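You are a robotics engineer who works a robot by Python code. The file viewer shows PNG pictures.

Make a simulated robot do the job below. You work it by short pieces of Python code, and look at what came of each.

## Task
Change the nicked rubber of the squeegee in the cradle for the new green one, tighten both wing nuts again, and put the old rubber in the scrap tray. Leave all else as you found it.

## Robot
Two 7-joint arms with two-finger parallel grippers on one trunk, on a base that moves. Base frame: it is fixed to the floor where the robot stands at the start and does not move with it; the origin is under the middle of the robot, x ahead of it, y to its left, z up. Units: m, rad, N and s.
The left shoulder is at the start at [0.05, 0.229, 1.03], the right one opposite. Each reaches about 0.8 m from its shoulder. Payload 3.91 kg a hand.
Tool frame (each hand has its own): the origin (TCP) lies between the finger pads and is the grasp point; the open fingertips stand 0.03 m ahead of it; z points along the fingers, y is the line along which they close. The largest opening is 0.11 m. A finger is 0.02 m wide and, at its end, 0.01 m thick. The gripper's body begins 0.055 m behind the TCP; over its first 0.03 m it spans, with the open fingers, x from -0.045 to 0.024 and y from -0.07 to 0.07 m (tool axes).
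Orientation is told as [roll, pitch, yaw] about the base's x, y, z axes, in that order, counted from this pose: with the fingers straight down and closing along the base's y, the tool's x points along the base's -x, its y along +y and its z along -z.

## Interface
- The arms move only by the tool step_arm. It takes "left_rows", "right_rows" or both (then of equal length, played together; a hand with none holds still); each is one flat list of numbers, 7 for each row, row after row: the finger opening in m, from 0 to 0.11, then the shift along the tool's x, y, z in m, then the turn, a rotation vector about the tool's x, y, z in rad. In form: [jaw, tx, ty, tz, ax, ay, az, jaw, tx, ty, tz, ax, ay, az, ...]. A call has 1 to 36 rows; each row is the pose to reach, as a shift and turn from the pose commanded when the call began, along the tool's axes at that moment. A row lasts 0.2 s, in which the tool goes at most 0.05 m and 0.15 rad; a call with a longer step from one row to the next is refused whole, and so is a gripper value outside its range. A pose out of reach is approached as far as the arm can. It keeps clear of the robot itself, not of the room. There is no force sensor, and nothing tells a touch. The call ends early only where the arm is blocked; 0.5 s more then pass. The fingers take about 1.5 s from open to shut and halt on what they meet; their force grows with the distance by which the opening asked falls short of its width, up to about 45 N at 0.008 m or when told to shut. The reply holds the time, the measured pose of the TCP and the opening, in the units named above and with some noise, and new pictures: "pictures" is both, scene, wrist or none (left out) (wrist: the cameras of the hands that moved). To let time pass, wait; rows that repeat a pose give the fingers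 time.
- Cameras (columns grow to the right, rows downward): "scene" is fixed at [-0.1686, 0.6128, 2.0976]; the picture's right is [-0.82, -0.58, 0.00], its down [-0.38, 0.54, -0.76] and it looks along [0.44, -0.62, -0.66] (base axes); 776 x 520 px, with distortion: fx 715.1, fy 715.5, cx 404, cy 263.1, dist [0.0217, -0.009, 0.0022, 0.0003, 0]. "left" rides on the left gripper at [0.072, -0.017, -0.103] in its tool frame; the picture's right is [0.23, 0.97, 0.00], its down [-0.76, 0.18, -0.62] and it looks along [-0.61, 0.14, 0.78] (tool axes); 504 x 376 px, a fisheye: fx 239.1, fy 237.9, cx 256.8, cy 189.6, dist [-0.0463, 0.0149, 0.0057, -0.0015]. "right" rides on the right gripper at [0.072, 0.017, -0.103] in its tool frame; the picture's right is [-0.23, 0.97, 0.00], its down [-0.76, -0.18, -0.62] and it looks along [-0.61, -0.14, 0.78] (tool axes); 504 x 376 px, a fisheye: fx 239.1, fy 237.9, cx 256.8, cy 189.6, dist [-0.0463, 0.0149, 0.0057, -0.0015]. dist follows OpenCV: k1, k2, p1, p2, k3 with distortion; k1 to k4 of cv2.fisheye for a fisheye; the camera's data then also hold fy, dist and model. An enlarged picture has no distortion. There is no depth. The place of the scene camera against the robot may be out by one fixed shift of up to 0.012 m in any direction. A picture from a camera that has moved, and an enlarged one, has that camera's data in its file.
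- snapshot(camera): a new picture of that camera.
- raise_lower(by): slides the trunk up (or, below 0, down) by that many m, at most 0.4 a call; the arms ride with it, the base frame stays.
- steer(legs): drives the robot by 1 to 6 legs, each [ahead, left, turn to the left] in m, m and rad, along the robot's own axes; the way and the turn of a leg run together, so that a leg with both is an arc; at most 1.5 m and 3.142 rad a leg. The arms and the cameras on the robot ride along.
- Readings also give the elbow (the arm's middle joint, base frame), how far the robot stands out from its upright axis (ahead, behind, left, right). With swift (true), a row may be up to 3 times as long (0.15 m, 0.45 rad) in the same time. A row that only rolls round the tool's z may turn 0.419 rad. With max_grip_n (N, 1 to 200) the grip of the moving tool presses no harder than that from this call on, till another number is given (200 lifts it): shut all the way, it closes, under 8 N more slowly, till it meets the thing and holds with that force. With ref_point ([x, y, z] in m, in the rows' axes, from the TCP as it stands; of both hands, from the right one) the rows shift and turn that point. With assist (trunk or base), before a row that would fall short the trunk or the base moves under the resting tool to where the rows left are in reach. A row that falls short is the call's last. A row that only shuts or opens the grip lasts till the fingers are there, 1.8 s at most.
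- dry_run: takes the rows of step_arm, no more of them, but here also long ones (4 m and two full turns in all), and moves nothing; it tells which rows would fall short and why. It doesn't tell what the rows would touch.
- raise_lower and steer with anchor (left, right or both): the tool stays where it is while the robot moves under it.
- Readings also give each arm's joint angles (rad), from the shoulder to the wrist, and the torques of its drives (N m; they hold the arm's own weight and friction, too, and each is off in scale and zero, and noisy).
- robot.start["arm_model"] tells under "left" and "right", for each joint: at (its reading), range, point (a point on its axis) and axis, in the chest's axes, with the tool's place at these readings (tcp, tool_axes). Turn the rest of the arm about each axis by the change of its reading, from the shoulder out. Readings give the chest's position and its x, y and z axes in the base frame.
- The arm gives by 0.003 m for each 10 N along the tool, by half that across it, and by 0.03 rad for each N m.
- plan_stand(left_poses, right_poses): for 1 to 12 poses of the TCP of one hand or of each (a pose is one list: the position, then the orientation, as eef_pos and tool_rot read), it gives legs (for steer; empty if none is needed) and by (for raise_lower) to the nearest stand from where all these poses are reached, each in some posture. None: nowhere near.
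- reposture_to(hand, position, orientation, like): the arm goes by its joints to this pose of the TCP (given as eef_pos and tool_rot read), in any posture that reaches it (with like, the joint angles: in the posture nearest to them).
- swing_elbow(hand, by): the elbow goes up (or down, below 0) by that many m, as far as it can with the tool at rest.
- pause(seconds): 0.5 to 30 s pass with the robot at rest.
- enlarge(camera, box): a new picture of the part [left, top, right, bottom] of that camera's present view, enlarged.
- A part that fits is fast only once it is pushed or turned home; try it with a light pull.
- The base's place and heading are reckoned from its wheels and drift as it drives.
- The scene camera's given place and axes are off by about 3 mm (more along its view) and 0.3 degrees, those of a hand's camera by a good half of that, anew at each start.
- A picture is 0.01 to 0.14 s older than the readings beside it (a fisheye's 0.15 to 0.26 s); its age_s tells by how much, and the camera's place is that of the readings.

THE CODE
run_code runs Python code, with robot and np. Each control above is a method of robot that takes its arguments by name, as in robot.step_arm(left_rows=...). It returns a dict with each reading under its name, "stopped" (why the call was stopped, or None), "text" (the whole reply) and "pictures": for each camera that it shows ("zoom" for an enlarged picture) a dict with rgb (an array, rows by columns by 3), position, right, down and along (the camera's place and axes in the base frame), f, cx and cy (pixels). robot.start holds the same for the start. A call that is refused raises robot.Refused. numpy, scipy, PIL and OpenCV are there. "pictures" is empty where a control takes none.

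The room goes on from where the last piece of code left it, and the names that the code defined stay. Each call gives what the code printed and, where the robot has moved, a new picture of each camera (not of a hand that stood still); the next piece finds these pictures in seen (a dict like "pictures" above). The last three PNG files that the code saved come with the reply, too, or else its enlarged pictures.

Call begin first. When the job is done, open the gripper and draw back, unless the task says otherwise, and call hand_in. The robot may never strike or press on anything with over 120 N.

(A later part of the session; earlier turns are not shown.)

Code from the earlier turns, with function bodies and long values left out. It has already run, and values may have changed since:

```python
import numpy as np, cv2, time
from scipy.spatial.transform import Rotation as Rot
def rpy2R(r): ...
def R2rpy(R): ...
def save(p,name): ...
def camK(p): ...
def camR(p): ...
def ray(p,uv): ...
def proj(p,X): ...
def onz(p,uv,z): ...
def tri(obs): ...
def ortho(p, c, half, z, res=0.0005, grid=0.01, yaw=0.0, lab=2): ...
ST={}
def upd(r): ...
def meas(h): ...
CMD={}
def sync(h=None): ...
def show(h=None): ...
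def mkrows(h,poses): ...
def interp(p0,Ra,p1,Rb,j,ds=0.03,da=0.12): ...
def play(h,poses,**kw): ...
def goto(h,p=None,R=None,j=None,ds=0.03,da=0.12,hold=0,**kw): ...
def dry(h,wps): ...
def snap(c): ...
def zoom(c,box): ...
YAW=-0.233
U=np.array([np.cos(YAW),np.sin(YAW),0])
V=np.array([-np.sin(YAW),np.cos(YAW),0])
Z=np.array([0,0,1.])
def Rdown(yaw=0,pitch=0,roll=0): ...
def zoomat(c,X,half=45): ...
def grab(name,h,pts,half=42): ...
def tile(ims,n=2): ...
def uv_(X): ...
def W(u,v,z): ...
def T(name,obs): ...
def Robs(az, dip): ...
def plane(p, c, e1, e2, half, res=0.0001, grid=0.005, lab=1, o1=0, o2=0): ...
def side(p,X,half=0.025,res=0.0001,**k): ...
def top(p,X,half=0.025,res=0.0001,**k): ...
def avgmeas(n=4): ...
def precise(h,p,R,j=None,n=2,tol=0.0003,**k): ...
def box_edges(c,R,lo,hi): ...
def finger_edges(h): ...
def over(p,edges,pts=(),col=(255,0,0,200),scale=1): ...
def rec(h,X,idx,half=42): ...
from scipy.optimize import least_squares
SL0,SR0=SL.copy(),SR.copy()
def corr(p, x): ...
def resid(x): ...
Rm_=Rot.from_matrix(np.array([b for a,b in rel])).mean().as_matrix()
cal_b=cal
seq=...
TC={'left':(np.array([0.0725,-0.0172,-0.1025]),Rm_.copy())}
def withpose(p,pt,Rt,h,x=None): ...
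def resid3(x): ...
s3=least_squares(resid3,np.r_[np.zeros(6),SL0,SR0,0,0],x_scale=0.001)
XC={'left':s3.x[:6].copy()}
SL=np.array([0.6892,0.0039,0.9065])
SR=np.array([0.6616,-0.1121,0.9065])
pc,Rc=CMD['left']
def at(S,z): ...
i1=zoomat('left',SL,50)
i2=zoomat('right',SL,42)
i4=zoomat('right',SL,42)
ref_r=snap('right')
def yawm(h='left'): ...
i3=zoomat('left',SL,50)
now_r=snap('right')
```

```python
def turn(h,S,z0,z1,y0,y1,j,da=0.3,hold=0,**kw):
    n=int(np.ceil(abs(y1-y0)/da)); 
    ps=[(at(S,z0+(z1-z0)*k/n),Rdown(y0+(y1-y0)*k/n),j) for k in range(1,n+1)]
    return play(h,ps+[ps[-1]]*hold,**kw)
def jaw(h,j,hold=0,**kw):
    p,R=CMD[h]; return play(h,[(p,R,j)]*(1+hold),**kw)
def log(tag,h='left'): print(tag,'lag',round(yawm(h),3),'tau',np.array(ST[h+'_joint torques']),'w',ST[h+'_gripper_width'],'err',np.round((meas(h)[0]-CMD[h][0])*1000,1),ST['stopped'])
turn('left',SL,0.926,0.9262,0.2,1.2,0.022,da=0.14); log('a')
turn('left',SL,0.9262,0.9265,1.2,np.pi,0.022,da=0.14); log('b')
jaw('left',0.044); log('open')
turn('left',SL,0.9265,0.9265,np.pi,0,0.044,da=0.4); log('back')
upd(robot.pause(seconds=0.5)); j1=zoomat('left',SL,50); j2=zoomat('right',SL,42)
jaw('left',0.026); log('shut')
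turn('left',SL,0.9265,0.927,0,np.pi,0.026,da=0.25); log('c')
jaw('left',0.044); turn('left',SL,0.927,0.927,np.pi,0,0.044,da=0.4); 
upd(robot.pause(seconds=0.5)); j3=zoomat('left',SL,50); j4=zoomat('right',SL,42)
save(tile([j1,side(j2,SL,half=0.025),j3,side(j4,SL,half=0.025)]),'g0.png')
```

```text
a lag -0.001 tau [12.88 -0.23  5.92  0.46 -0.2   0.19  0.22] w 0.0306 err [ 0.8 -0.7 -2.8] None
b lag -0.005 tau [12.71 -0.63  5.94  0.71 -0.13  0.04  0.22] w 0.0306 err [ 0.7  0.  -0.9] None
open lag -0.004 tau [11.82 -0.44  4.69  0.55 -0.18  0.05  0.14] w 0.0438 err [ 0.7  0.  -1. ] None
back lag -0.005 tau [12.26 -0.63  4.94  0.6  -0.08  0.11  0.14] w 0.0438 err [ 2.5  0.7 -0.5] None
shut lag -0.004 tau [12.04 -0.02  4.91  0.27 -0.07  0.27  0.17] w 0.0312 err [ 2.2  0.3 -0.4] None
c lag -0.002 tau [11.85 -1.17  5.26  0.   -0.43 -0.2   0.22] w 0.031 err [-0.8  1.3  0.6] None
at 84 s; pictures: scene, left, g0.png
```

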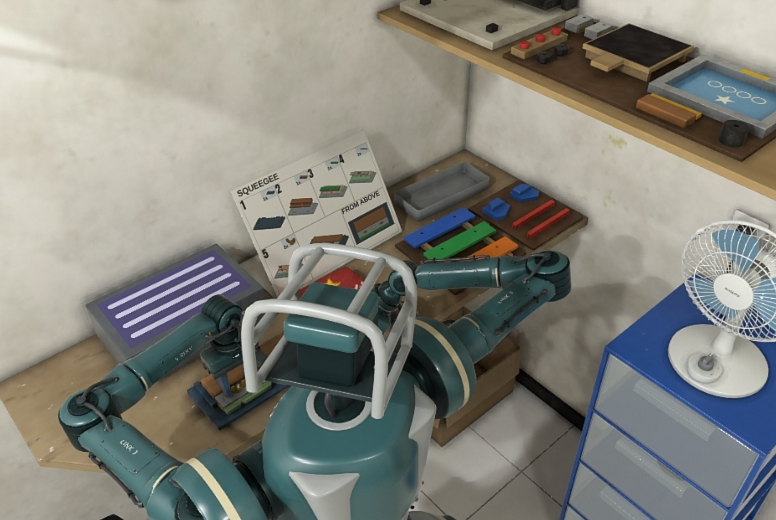

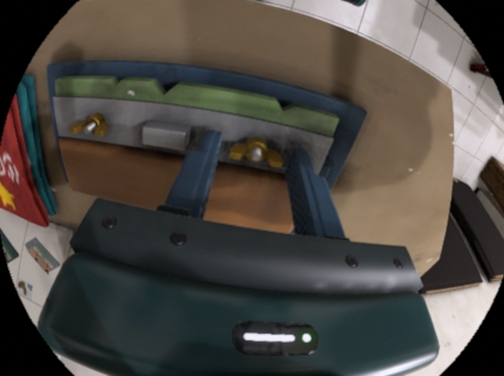

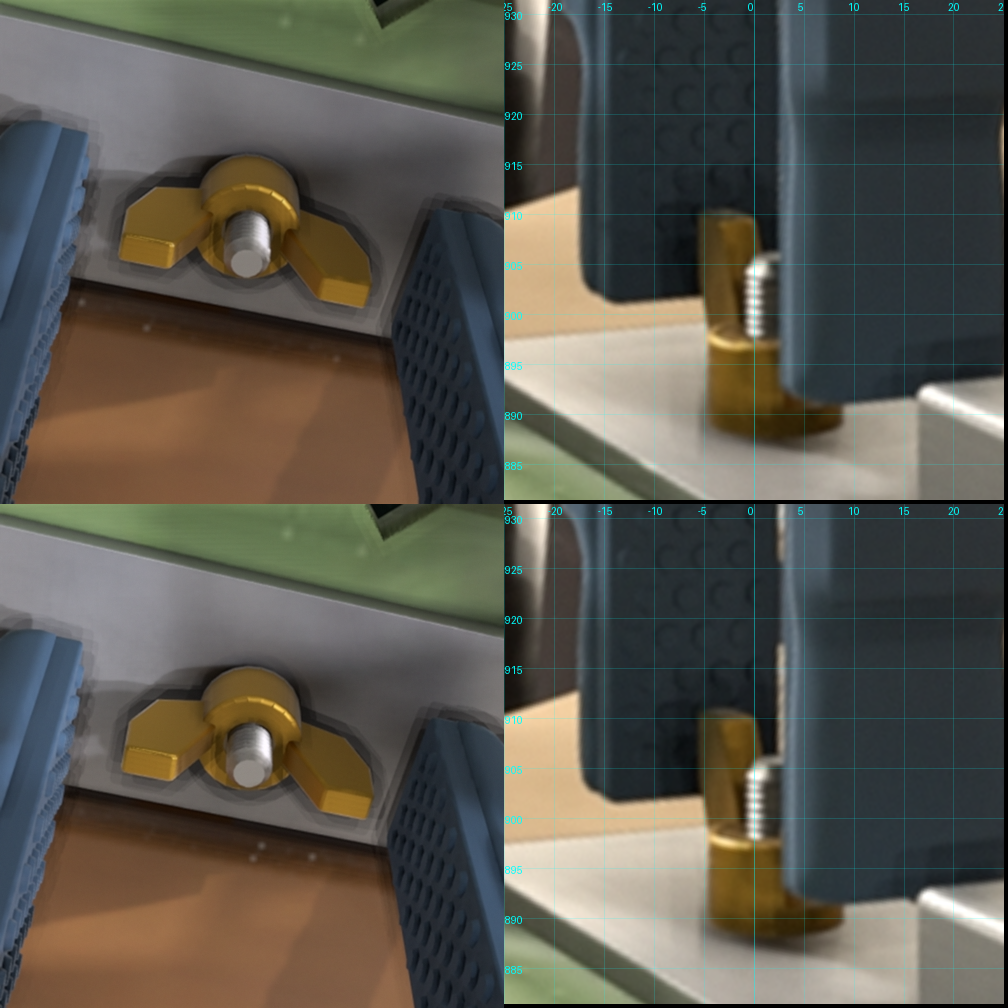

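```python
def unscrew(S,z,n,look=(),y0=0.0,grip=0.027):
    ims=[]
    for i in range(n):
        r=jaw('left',grip); w0=ST['left_gripper_width']
        if not 0.029<w0<0.033: print('odd width',w0); break
        r=turn('left',S,z,z+0.0005,y0,y0+np.pi,grip,da=0.27); z+=0.0005
        print(i,round(z,4),w0,end=' '); log('')
        if r['stopped'] or not 0.029<ST['left_gripper_width']<0.033: break
        jaw('left',0.044)
        if i in look:
            turn('left',S,z,z,y0+np.pi,1.15,0.044,da=0.4); upd(robot.pause(seconds=0.5)); ims.append(side(zoomat('right',S,42),S,half=0.02,res=0.00008,grid=0.002,lab=2))
            r=turn('left',S,z,z,1.15,y0,0.044,da=0.4)
        else: r=turn('left',S,z,z,y0+np.pi,y0,0.044,da=0.4)
        if r['stopped']: break
    return z,ims
zL=0.927
zL,ims=unscrew(SL,zL,8,look=(0,3,7))
upd(robot.pause(seconds=0.5)); ims.append(zoomat('left',SL,50))
save(tile(ims),'g0.png')
```

```text
0 0.9275 0.031  lag 0.0 tau [12.12 -0.93  5.24  0.06 -0.48 -0.19  0.23] w 0.031 err [ 0.1  1.3 -0.4] None
1 0.928 0.0308  lag -0.003 tau [13.16 -0.84  5.53  0.59 -0.12  0.16  0.09] w 0.0308 err [ 1.5 -0.4 -0.8] None
2 0.9285 0.031  lag -0.001 tau [11.67 -0.96  4.99  0.55 -0.09  0.16  0.15] w 0.031 err [ 1.4 -0.2  0.5] None
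3 0.929 0.0312  lag 0.0 tau [11.1  -0.86  4.09  0.4   0.12  0.19  0.18] w 0.0312 err [ 0.1  0.2 -0.1] None
4 0.9295 0.031  lag 0.001 tau [11.76 -0.65  4.97  0.61 -0.13  0.15  0.22] w 0.031 err [ 1.5 -0.7 -0.5] None
5 0.93 0.0307  lag 0.0 tau [11.91 -0.61  4.92  0.35 -0.11  0.19  0.16] w 0.0307 err [ 0.  -0.6 -1.2] None
6 0.9305 0.0311  lag -0.004 tau [11.97 -0.66  4.72  0.3  -0.25  0.2   0.13] w 0.0311 err [ 0.5 -0.5 -0.1] None
7 0.931 0.0309  lag -0.002 tau [12.01 -1.    4.97  0.46 -0.12  0.18  0.12] w 0.0309 err [ 1.4  1.  -0.2] None
at 144 s; pictures: scene, left, g0.png
```

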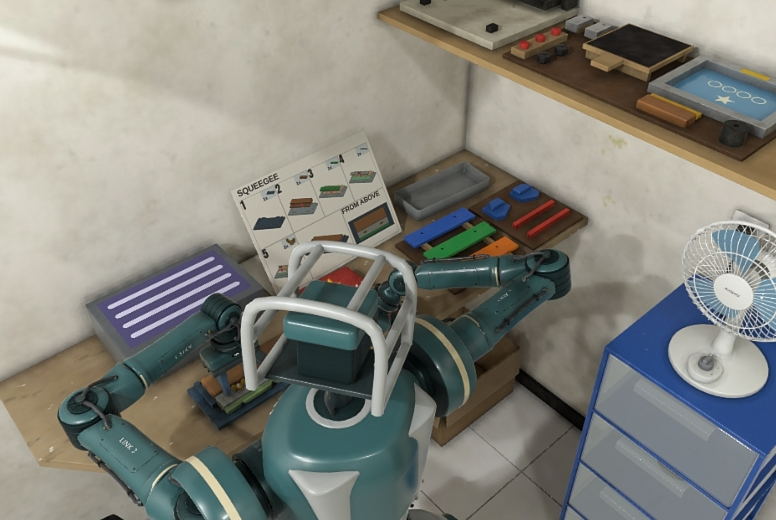

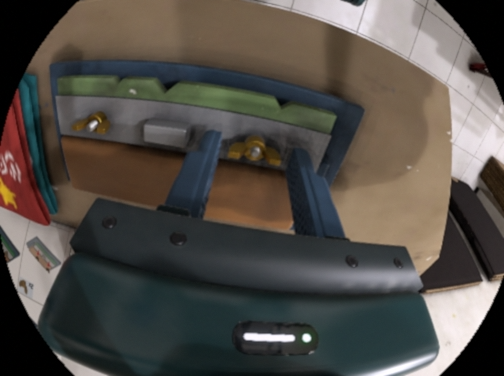

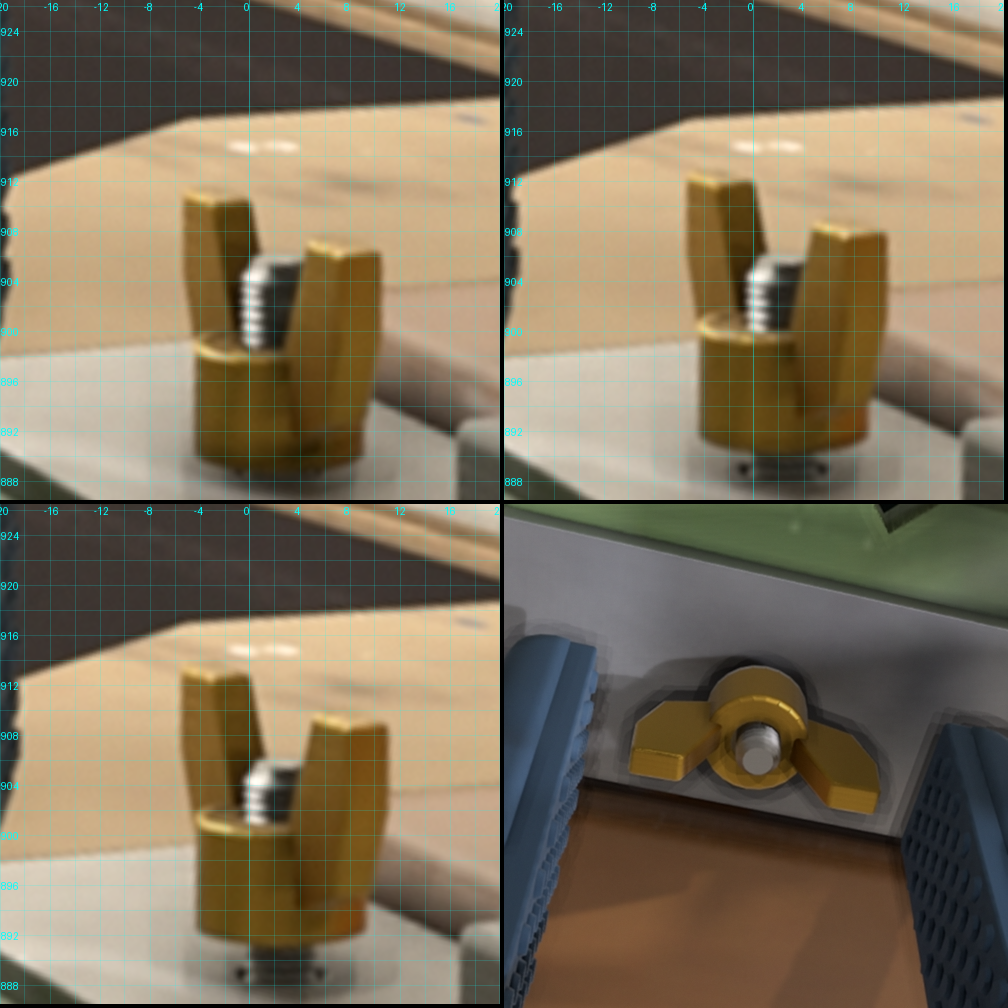

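```python
jaw('left',0.027); log('shut')
turn('left',SL,zL,zL,0,1.15,0.027,da=0.2)
ims=[]
for dz in [0,0.001,0.002]:
    goto('left',at(SL,zL+dz),hold=1); upd(robot.pause(seconds=0.5)); log(str(dz))
    ims.append(side(zoomat('right',SL,42),SL,half=0.02,res=0.00008,grid=0.002,lab=2))
ims.append(zoomat('left',SL,50))
save(tile(ims),'g0.png')
```

```text
shut lag -0.001 tau [12.14 -0.18  4.84  0.29 -0.07  0.12  0.17] w 0.0311 err [1.5 1.  0.9] None
0 lag -0.001 tau [12.19 -0.6   4.81  0.47 -0.11  0.09  0.16] w 0.0311 err [ 0.  -0.8 -0.9] None
0.001 lag -0.001 tau [12.11 -0.33  4.88  0.58 -0.08  0.07  0.16] w 0.0311 err [ 0.  -0.8 -1.9] None
0.002 lag -0.001 tau [12.26 -0.19  4.96  0.51 -0.06  0.08  0.18] w 0.0311 err [ 1.7  0.4 -0.1] None
at 150 s; pictures: scene, left, g0.png
```

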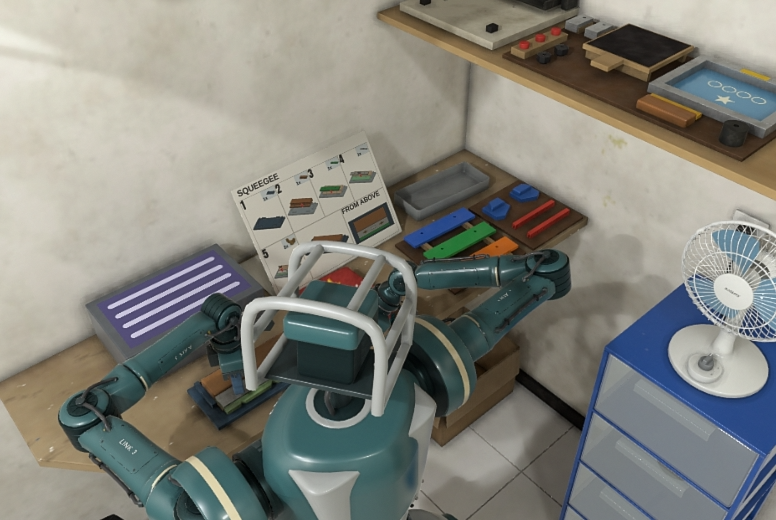

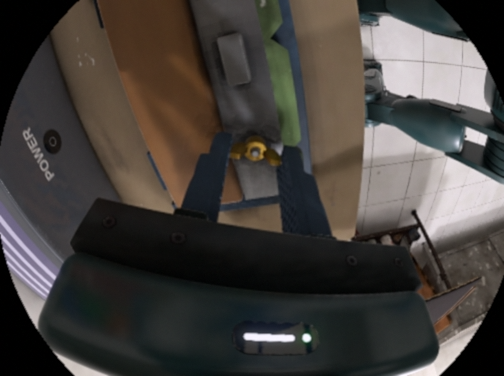

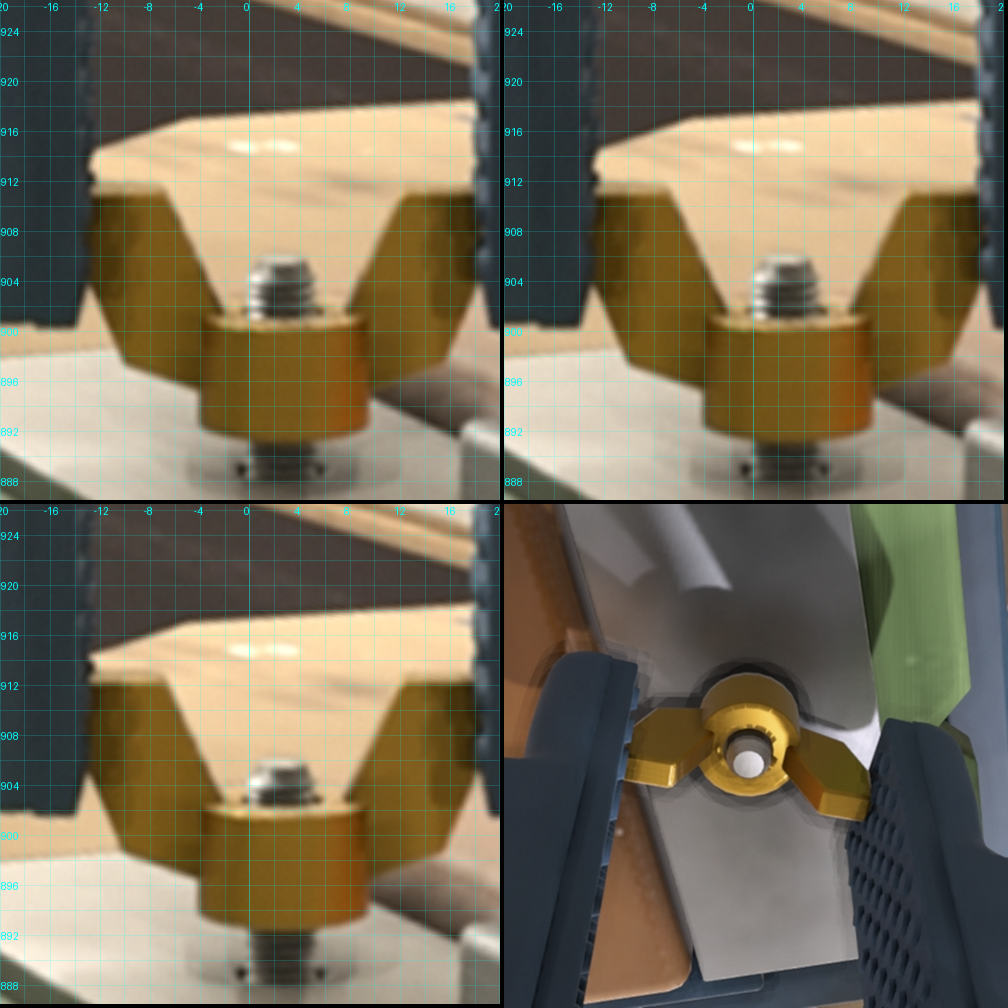

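```python
ims=[]
for dz in [0.005,0.010,0.016]:
    goto('left',at(SL,zL+dz),ds=0.002,hold=1); upd(robot.pause(seconds=0.5)); log(str(dz))
    ims.append(side(zoomat('right',SL,42),SL,half=0.02,res=0.00008,grid=0.002,lab=2))
nutL_ref=zoomat('left',SL+Z*0.01,50); ims.append(nutL_ref)
save(tile(ims),'g0.png')
```

```text
0.005 lag -0.001 tau [11.97 -0.32  4.87  0.49 -0.09  0.1   0.17] w 0.0311 err [ 1.2  0.7 -1.3] None
0.01 lag -0.001 tau [12.01 -0.57  4.91  0.43 -0.1   0.1   0.17] w 0.0311 err [ 0.5  0.7 -0.2] None
0.016 lag -0.001 tau [12.1  -0.47  4.83  0.33 -0.08  0.09  0.18] w 0.0311 err [ 0.   0.2 -0.2] None
at 154 s; pictures: scene, left, g0.png
```

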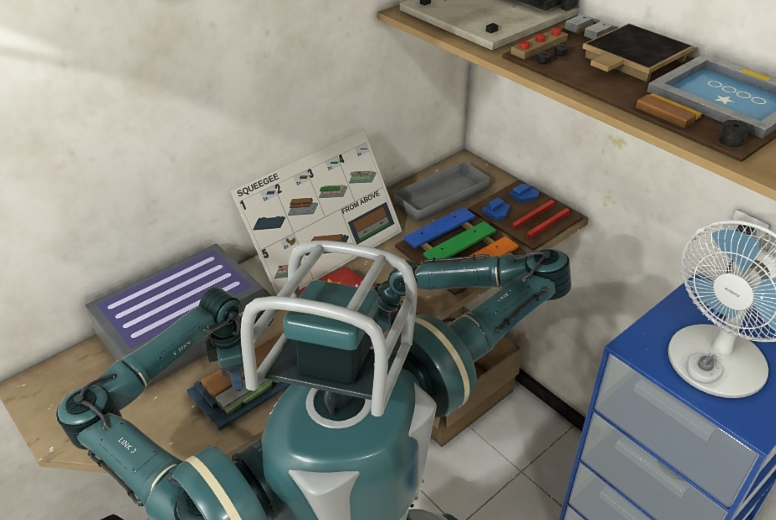

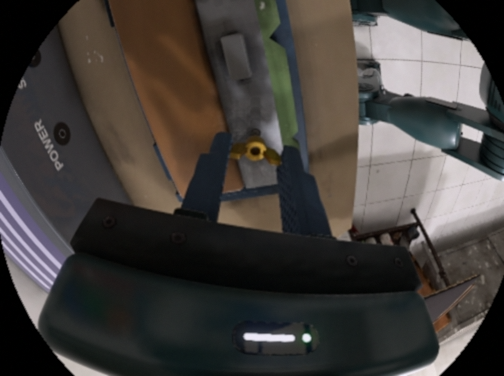

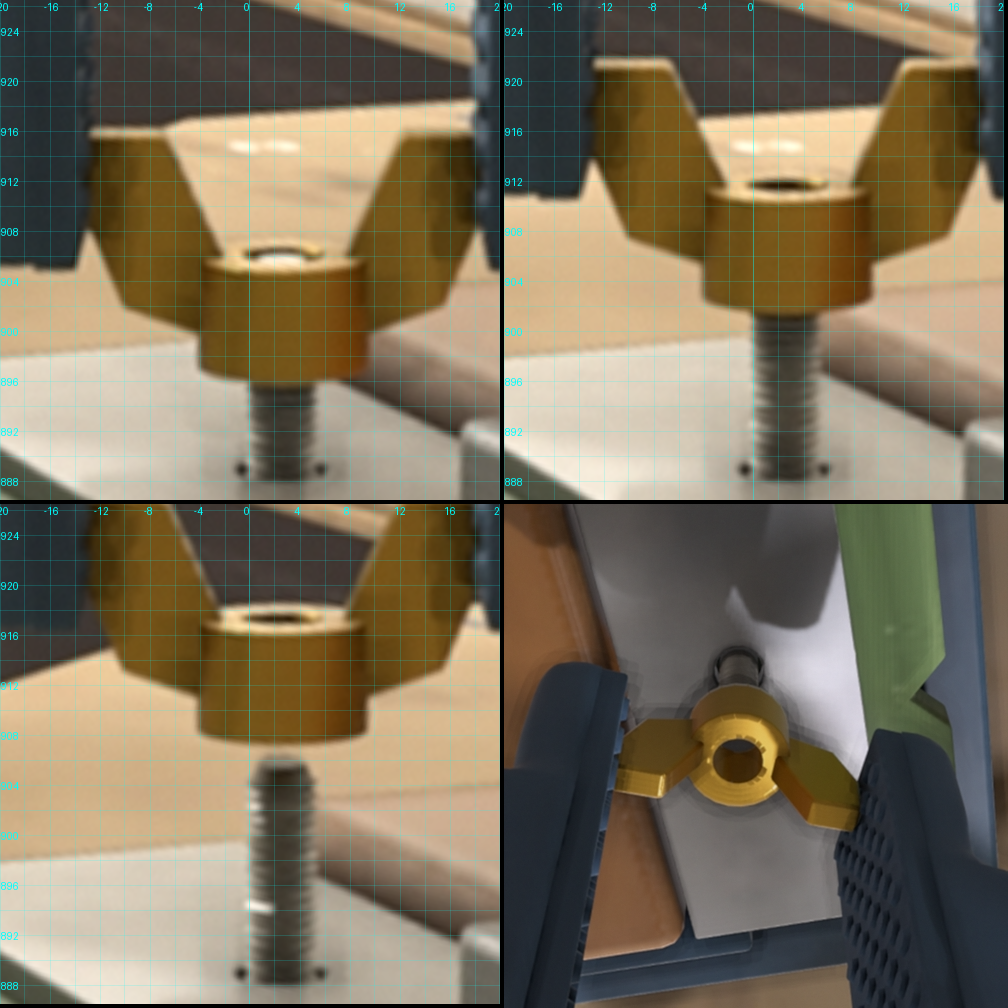

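```python
def cs(h,half=None,X=None,box=None):
    # calibrated picture using the commanded pose
    p=snap(h) if (X is None and box is None) else (zoom(h,box) if box is not None else zoomat(h,X,half))
    if h in TC: return withpose(p,CMD[h][0],CMD[h][1],h,XC.get(h))
    return p
goto('left',at(SL,0.975),ds=0.015); goto('left',R=Rdown(0),da=0.14)
goto('left',W(0.70,0.27,0.975)); upd(robot.pause(seconds=0.5)); t1=cs('left')
goto('left',W(0.77,0.37,0.99)); upd(robot.pause(seconds=0.5)); t2=cs('left'); show('left')
c=W(0.70,0.33,0.855)
save(tile([plane(t,c,-V,U,0.16,res=0.0005,grid=0.02,lab=2,o1=-0.33,o2=0.70) for t in (t1,t2)]),'g0.png')
```

```text
left pos [0.8354 0.182  0.9895] rpy [ 0.     0.004 -0.233] w 0.0311 err mm [ 0.8 -0.2 -0.5] rot [0.001 0.004 0.   ]
   q [ 1.574  0.656 -1.426  1.477 -1.58   1.717 -2.318] tau [12.52  0.14  4.74  0.19 -0.04  0.13  0.19] elb [0.6721 0.4305 1.1342]
   t 160.4 stopped None base [0.2784, 0.1115, -0.233] chest [0.2798, 0.1114, 1.1325]
at 160 s; pictures: scene, left, g0.png
```

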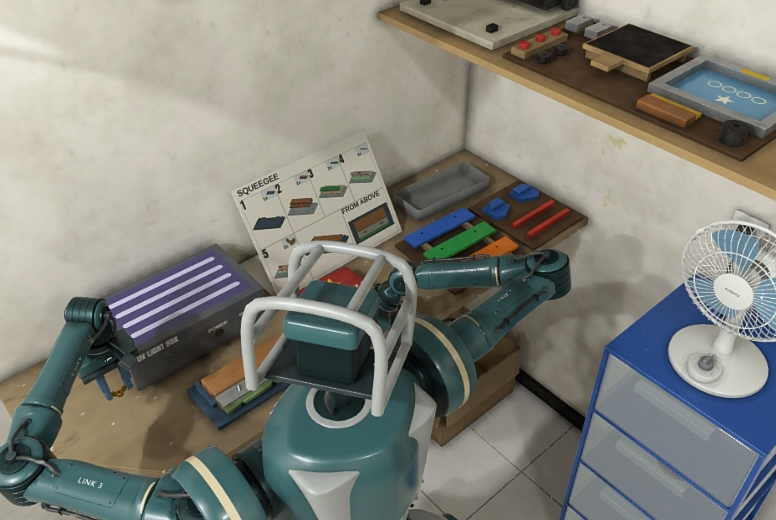

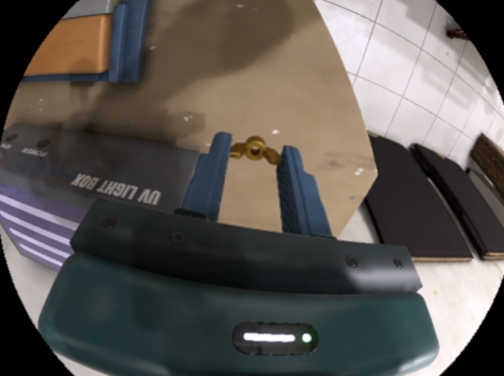

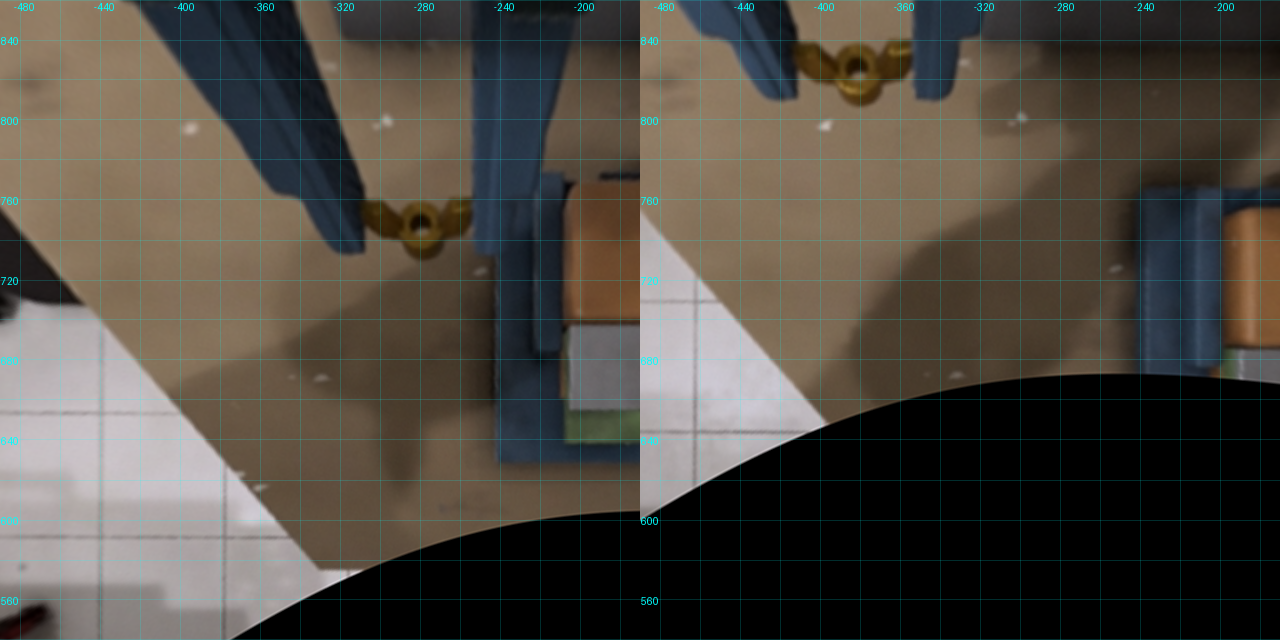

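```python
def pl2X(c,e1,e2,half,res,a,b):
    h1,h2=half if hasattr(half,'__len__') else (half,half)
    return np.array(c)+e1*(-h1+a*res)+e2*(h2-b*res)
for a,b in [((190,129),(185,126)),((387,121),(382,117)),((481,271),(475,268)),((321,378),(316,375))]:
    X,res=tri([(t1,proj(t1,pl2X(c,-V,U,0.16,0.0005,*a))),(t2,proj(t2,pl2X(c,-V,U,0.16,0.0005,*b)))]); print(uv_(X),res)
```

```text
[0.7993 0.3984 0.8498] [0.0001 0.0001]
[0.8041 0.2976 0.8491] [0. 0.]
[0.727  0.2495 0.8486] [0.0003 0.0003]
[0.672  0.3314 0.8495] [0.0001 0.0001]
at 160 s; pictures: none, as the robot has not moved
```

```python
PN1=W(0.765,0.375,0.85); PN2=W(0.705,0.375,0.85)
goto('left',at(PN1,0.90),ds=0.02); 
for z in [0.893,0.890,0.888,0.887]:
    goto('left',at(PN1,z),ds=0.002,hold=1); log(str(z))
upd(robot.pause(seconds=0.5)); k1=zoomat('left',PN1+Z*0.01,50)
jaw('left',0.044,hold=1); upd(robot.pause(seconds=0.5)); k2=zoomat('left',PN1+Z*0.01,50)
goto('left',at(PN1,0.91),ds=0.01); goto('left',at(PN1,0.975))
save(tile([k1,k2]),'g0.png')
```

```text
0.893 lag 0.0 tau [12.29  0.09  4.7   0.54 -0.07  0.1   0.13] w 0.0311 err [-0.7 -1.7 -1.1] None
0.89 lag 0.0 tau [12.76  0.23  4.66  0.64 -0.06  0.12  0.15] w 0.0311 err [ 0.1 -0.6 -0.3] None
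0.888 lag 0.0 tau [11.07 -0.21  3.85  0.44 -0.06  0.02  0.15] w 0.0311 err [ 0.1 -0.6  1.7] None
0.887 lag 0.0 tau [10.19 -0.23  3.29  0.36 -0.12 -0.14  0.15] w 0.0311 err [ 0.1 -0.6  2.7] None
at 169 s; pictures: scene, left, g0.png
```

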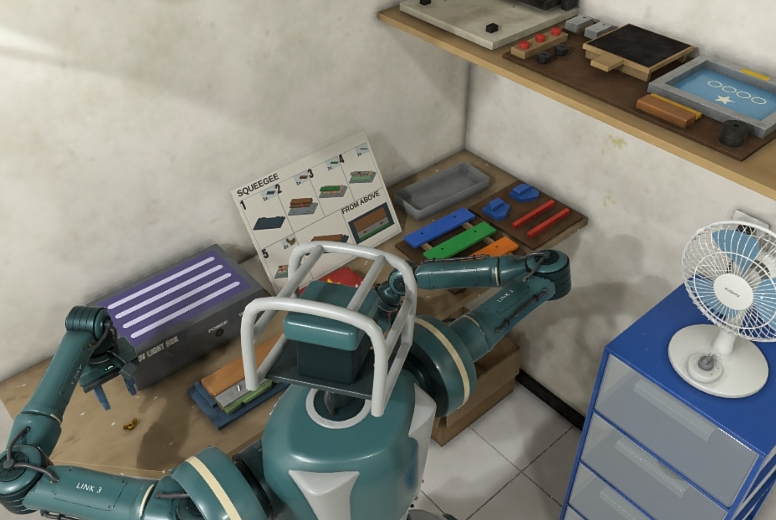

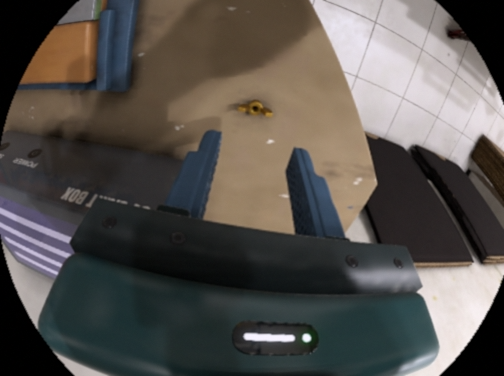

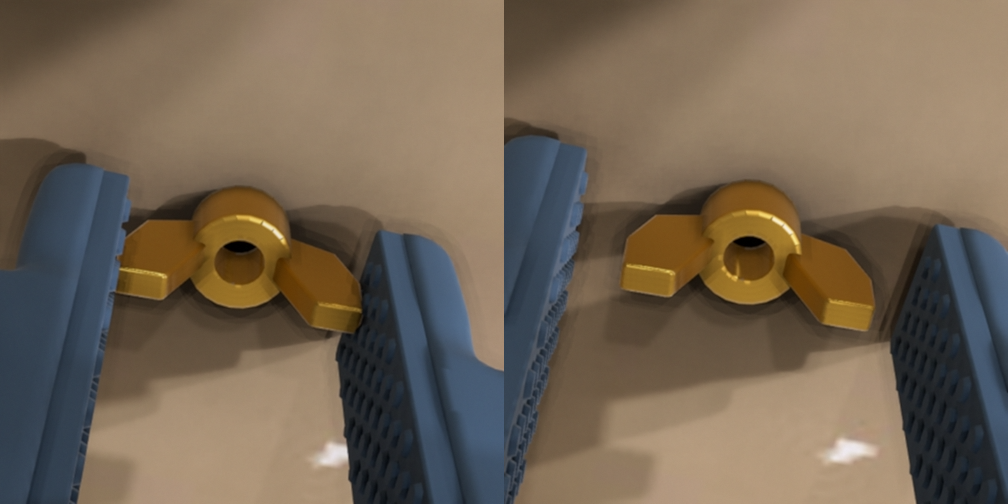

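```python
goto('left',at(SR,0.975),ds=0.04); goto('left',at(SR,0.95)); upd(robot.pause(seconds=0.5))
a=cs('left',50,SR)
goto('left',at(SR,0.926),ds=0.008,hold=1); upd(robot.pause(seconds=0.5)); log('down')
b=cs('left',50,SR); c_=zoomat('right',SR,42)
save(tile([top(a,SR,half=0.02,res=0.00008,grid=0.002,lab=2),top(b,SR,half=0.02,res=0.00008,grid=0.002,lab=2),b,side(c_,SR,half=0.04,res=0.00016)]),'g0.png')
```

```text
down lag 0.001 tau [12.49 -0.72  4.52  0.56 -0.07  0.11  0.17] w 0.0439 err [-0.9  0.1  2.3] None
at 174 s; pictures: scene, left, g0.png
```

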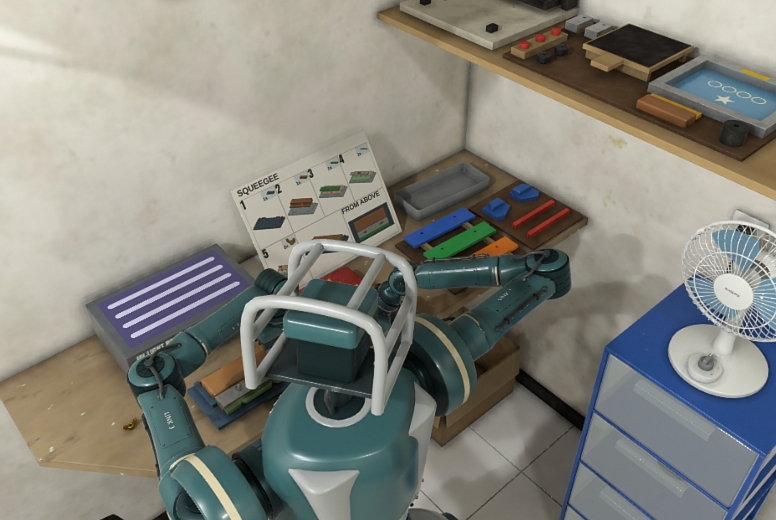

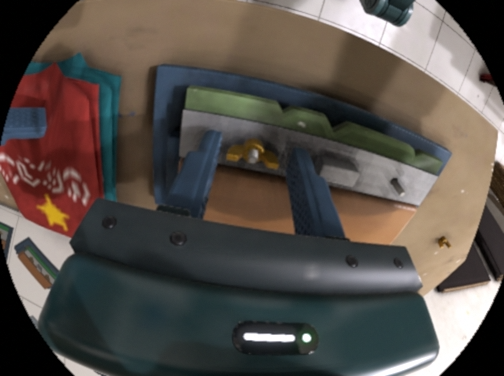

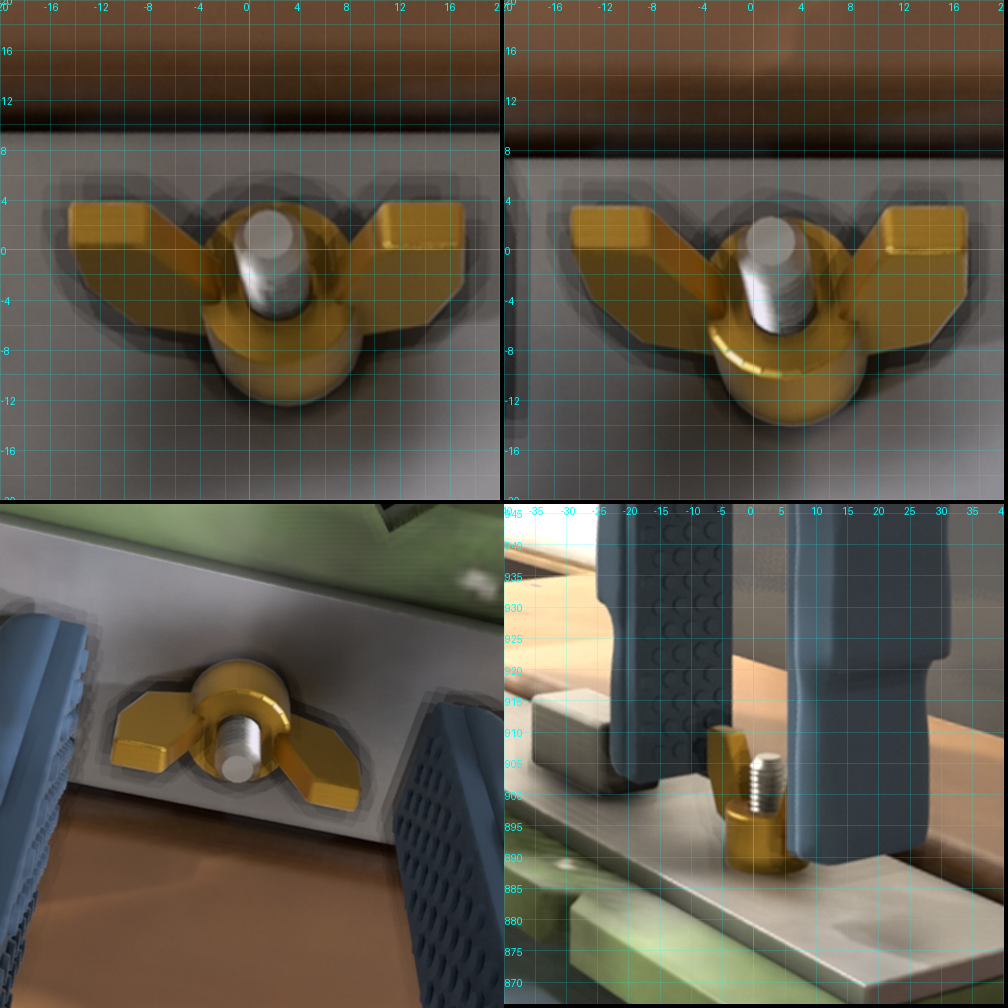

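```python
SR=SR-V*0.0011+U*0.0004
goto('left',at(SR,0.926),hold=1); jaw('left',0.022,hold=1); log('shut')
for y in [0.03,0.06,0.1,0.2,0.3,0.45,0.6,0.8,1.0]:
    turn('left',SR,0.926,0.926,R2rpy(CMD['left'][1])[2]-YAW,y,0.022,da=0.1,hold=1); print(y,round(yawm(),3),ST['left_joint torques'][6],end=' | ')
turn('left',SR,0.926,0.9265,1.0,np.pi,0.022,da=0.2); log('b')
jaw('left',0.044); turn('left',SR,0.9265,0.9265,np.pi,0,0.044,da=0.4)
zR,ims=unscrew(SR,0.9265,8,look=(4,5,6,7))
save(tile(ims),'g0.png')
```

```text
shut lag 0.001 tau [12.16 -1.28  4.63  0.7  -0.07 -0.15  0.2 ] w 0.0307 err [-0.3  0.2  0.3] None
0.03 -0.006 0.31 | 0.06 -0.008 0.3 | 0.1 -0.007 0.31 | 0.2 -0.004 0.3 | 0.3 -0.008 0.29 | 0.45 -0.007 0.29 | 0.6 -0.003 0.28 | 0.8 -0.005 0.28 | 1.0 -0.007 0.27 | b lag 0.007 tau [10.17 -1.36  3.29  1.57  0.25  0.56  0.24] w 0.0307 err [0.6 0.9 1.2] None
0 0.927 0.031  lag 0.0 tau [11.78 -0.86  4.41  0.31 -0.18  0.22  0.22] w 0.0312 err [-0.   0.4 -1.2] None
1 0.9275 0.031  lag -0.002 tau [11.78 -1.1   4.41  0.62 -0.2   0.16  0.16] w 0.031 err [-0.5 -0.3 -0.6] None
2 0.928 0.0308  lag 0.001 tau [11.76 -1.    4.45  0.82 -0.13  0.17  0.21] w 0.0308 err [ 0.4  1.1 -1. ] None
3 0.9285 0.0309  lag -0.001 tau [13.53 -1.32  5.54  0.34 -0.22  0.21  0.23] w 0.0311 err [ 0.9 -0.3 -0.7] None
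4 0.929 0.0313  lag 0.004 tau [11.05 -0.32  4.12  1.35  0.25  0.58  0.23] w 0.0313 err [ 1.5 -0.5 -0.9] None
5 0.9295 0.0309  lag 0.002 tau [11.43 -2.53  4.63  1.11  0.16 -0.2   0.17] w 0.0309 err [ 1.1 -0.  -0.7] None
6 0.93 0.0311  lag -0.002 tau [12.13 -0.99  4.54  0.56 -0.12  0.11  0.25] w 0.0311 err [ 0.2  0.7 -1.5] None
7 0.9305 0.0311  lag -0.005 tau [11.73 -1.54  4.41  0.53  0.11  0.25  0.2 ] w 0.0311 err [-0.6  0.7 -0.8] None
at 248 s; pictures: scene, g0.png
```

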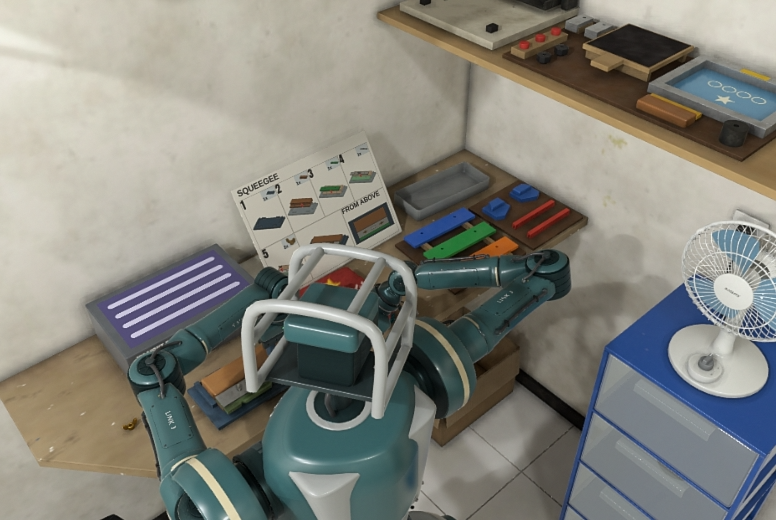

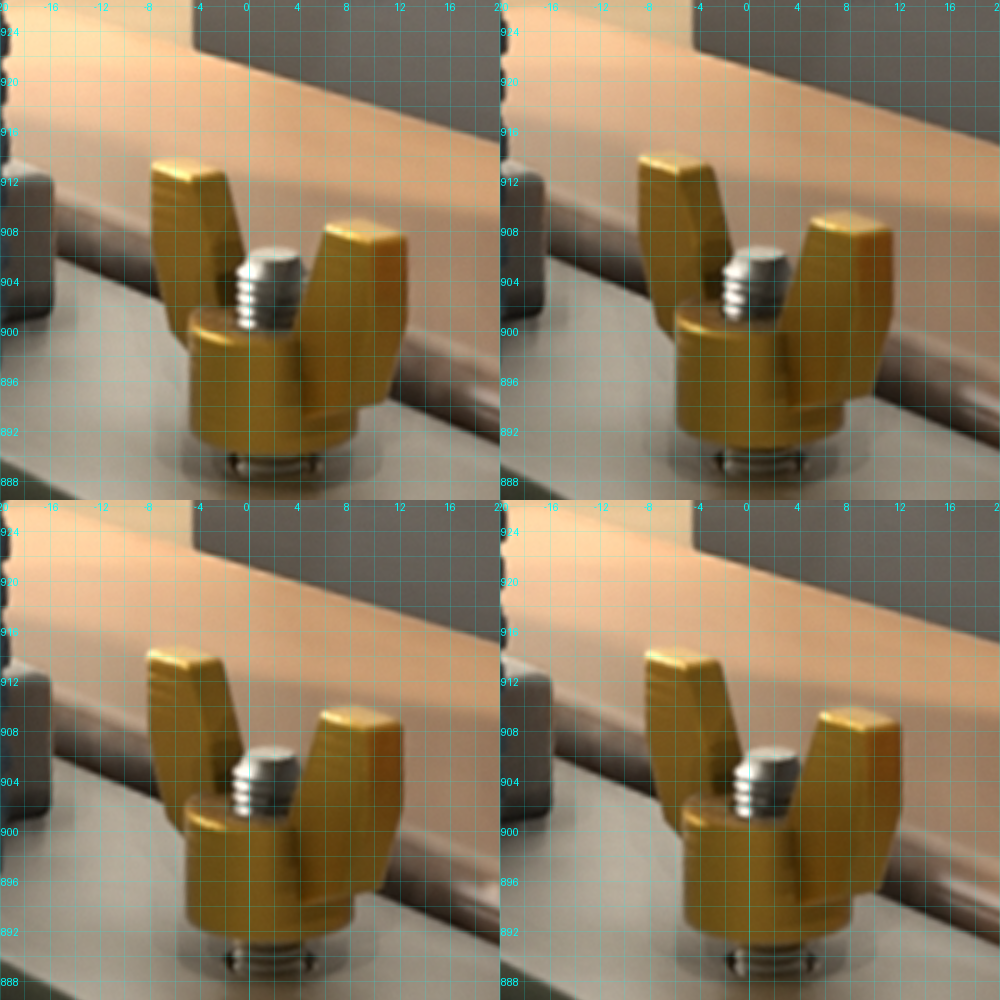

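```python
jaw('left',0.027); log('shut')
turn('left',SR,zR,zR,0,1.15,0.027,da=0.2)
ims=[]
for dz in [0.0025,0.006,0.011,0.017]:
    goto('left',at(SR,zR+dz),ds=0.002,hold=1); upd(robot.pause(seconds=0.5)); log(str(dz))
    ims.append(side(zoomat('right',SR,42),SR,half=0.02,res=0.00008,grid=0.002,lab=2))
    if ST['left_joint torques'][0]>14: break
save(tile(ims),'g0.png')
```

```text
shut lag -0.004 tau [12.15 -0.27  4.47  0.28 -0.07  0.11  0.17] w 0.0307 err [-0.4 -0.3 -1.5] None
0.0025 lag -0.005 tau [12.12 -0.16  4.57  0.3  -0.08  0.11  0.16] w 0.0307 err [ 1.1 -0.5 -1.1] None
0.006 lag -0.005 tau [11.99 -0.66  4.51  0.35 -0.09  0.09  0.16] w 0.0307 err [ 1.2  0.7 -1.8] None
0.011 lag -0.005 tau [12.02 -0.44  4.48  0.32 -0.07  0.08  0.16] w 0.0307 err [ 0.3  0.3 -0.6] None
0.017 lag -0.005 tau [12.23 -0.28  4.55  0.29 -0.09  0.1   0.18] w 0.0307 err [ 0.2  0.5 -0.2] None
at 256 s; pictures: scene, left, g0.png
```

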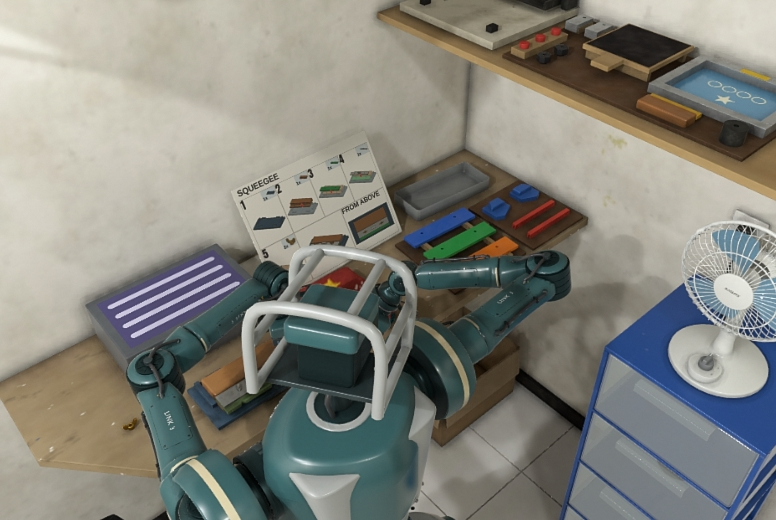

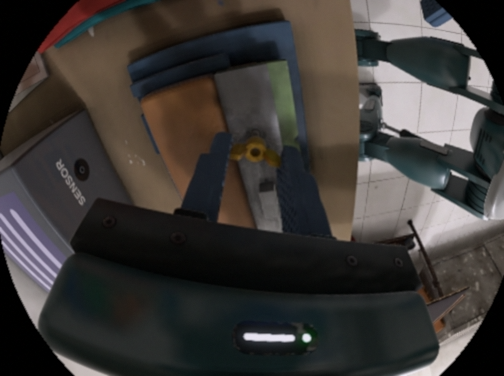

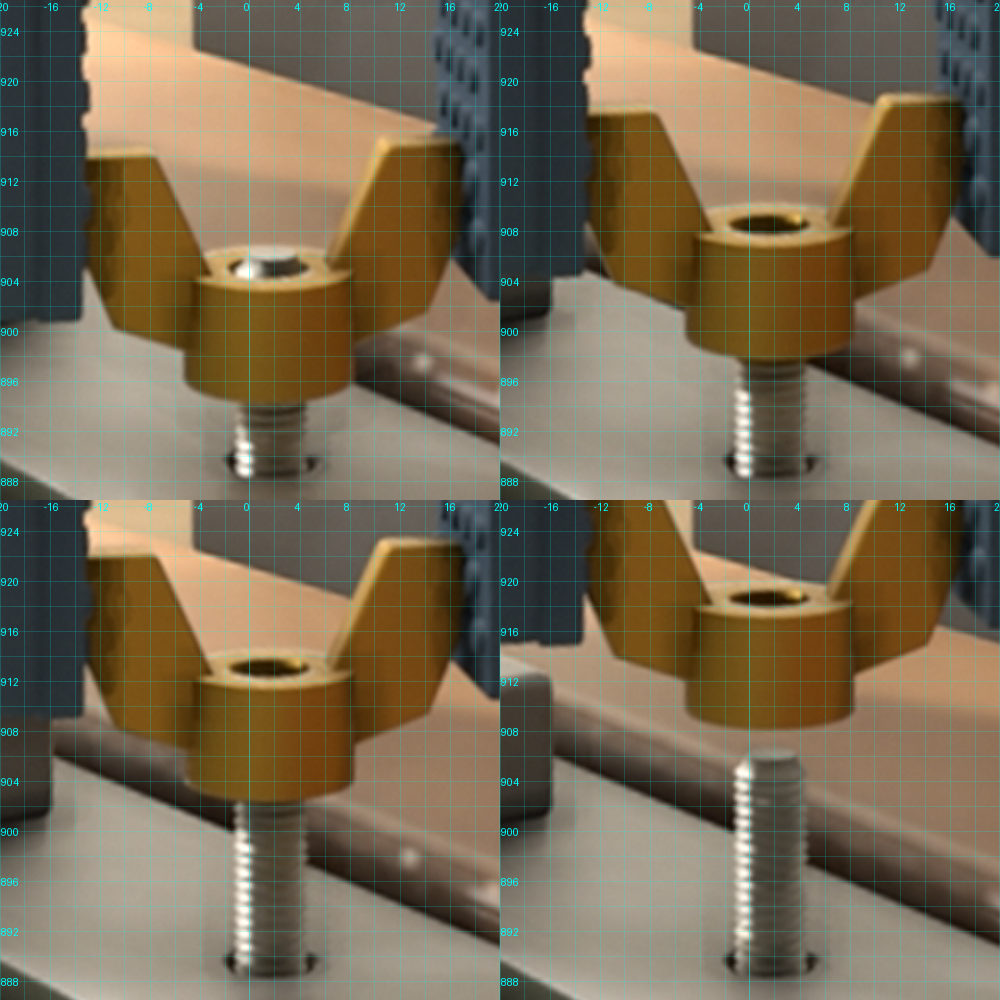

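```python
goto('left',at(SR,0.975),ds=0.015); goto('left',R=Rdown(0),da=0.14)
goto('left',at(PN2,0.975),ds=0.035); goto('left',at(PN2,0.90),ds=0.02)
for z in [0.892,0.889,0.8875]:
    goto('left',at(PN2,z),ds=0.002,hold=1); log(str(z))
jaw('left',0.044,hold=1); upd(robot.pause(seconds=0.5)); k2=zoomat('left',PN2+Z*0.01,50)
goto('left',at(PN2,0.91),ds=0.01); goto('left',at(PN2,0.975))
CM=(SL+SR)/2
goto('left',at(CM,0.975)+U*0.065,ds=0.035); upd(robot.pause(seconds=0.5))
KN=at(CM,0.903)
a=cs('left',45,KN); 
goto('left',at(CM,0.955)); upd(robot.pause(seconds=0.5)); b=cs('left',45,KN)
save(tile([k2,top(a,KN,half=0.025),top(b,KN,half=0.025),side(zoomat('right',KN,42),KN,half=0.025)]),'g0.png')
```

```text
0.892 lag 0.001 tau [10.83  0.97  4.74  0.9  -0.11  0.05  0.2 ] w 0.0307 err [ 1.2  0.1 -0.5] None
0.889 lag 0.001 tau [11.13  0.24  4.85  0.78 -0.06  0.13  0.16] w 0.0307 err [ 0.4 -0.6  0.4] None
0.8875 lag 0.001 tau [10.38  0.42  4.29  0.63 -0.1   0.06  0.15] w 0.0307 err [-0.  -1.   0.7] None
at 272 s; pictures: scene, left, g0.png
```

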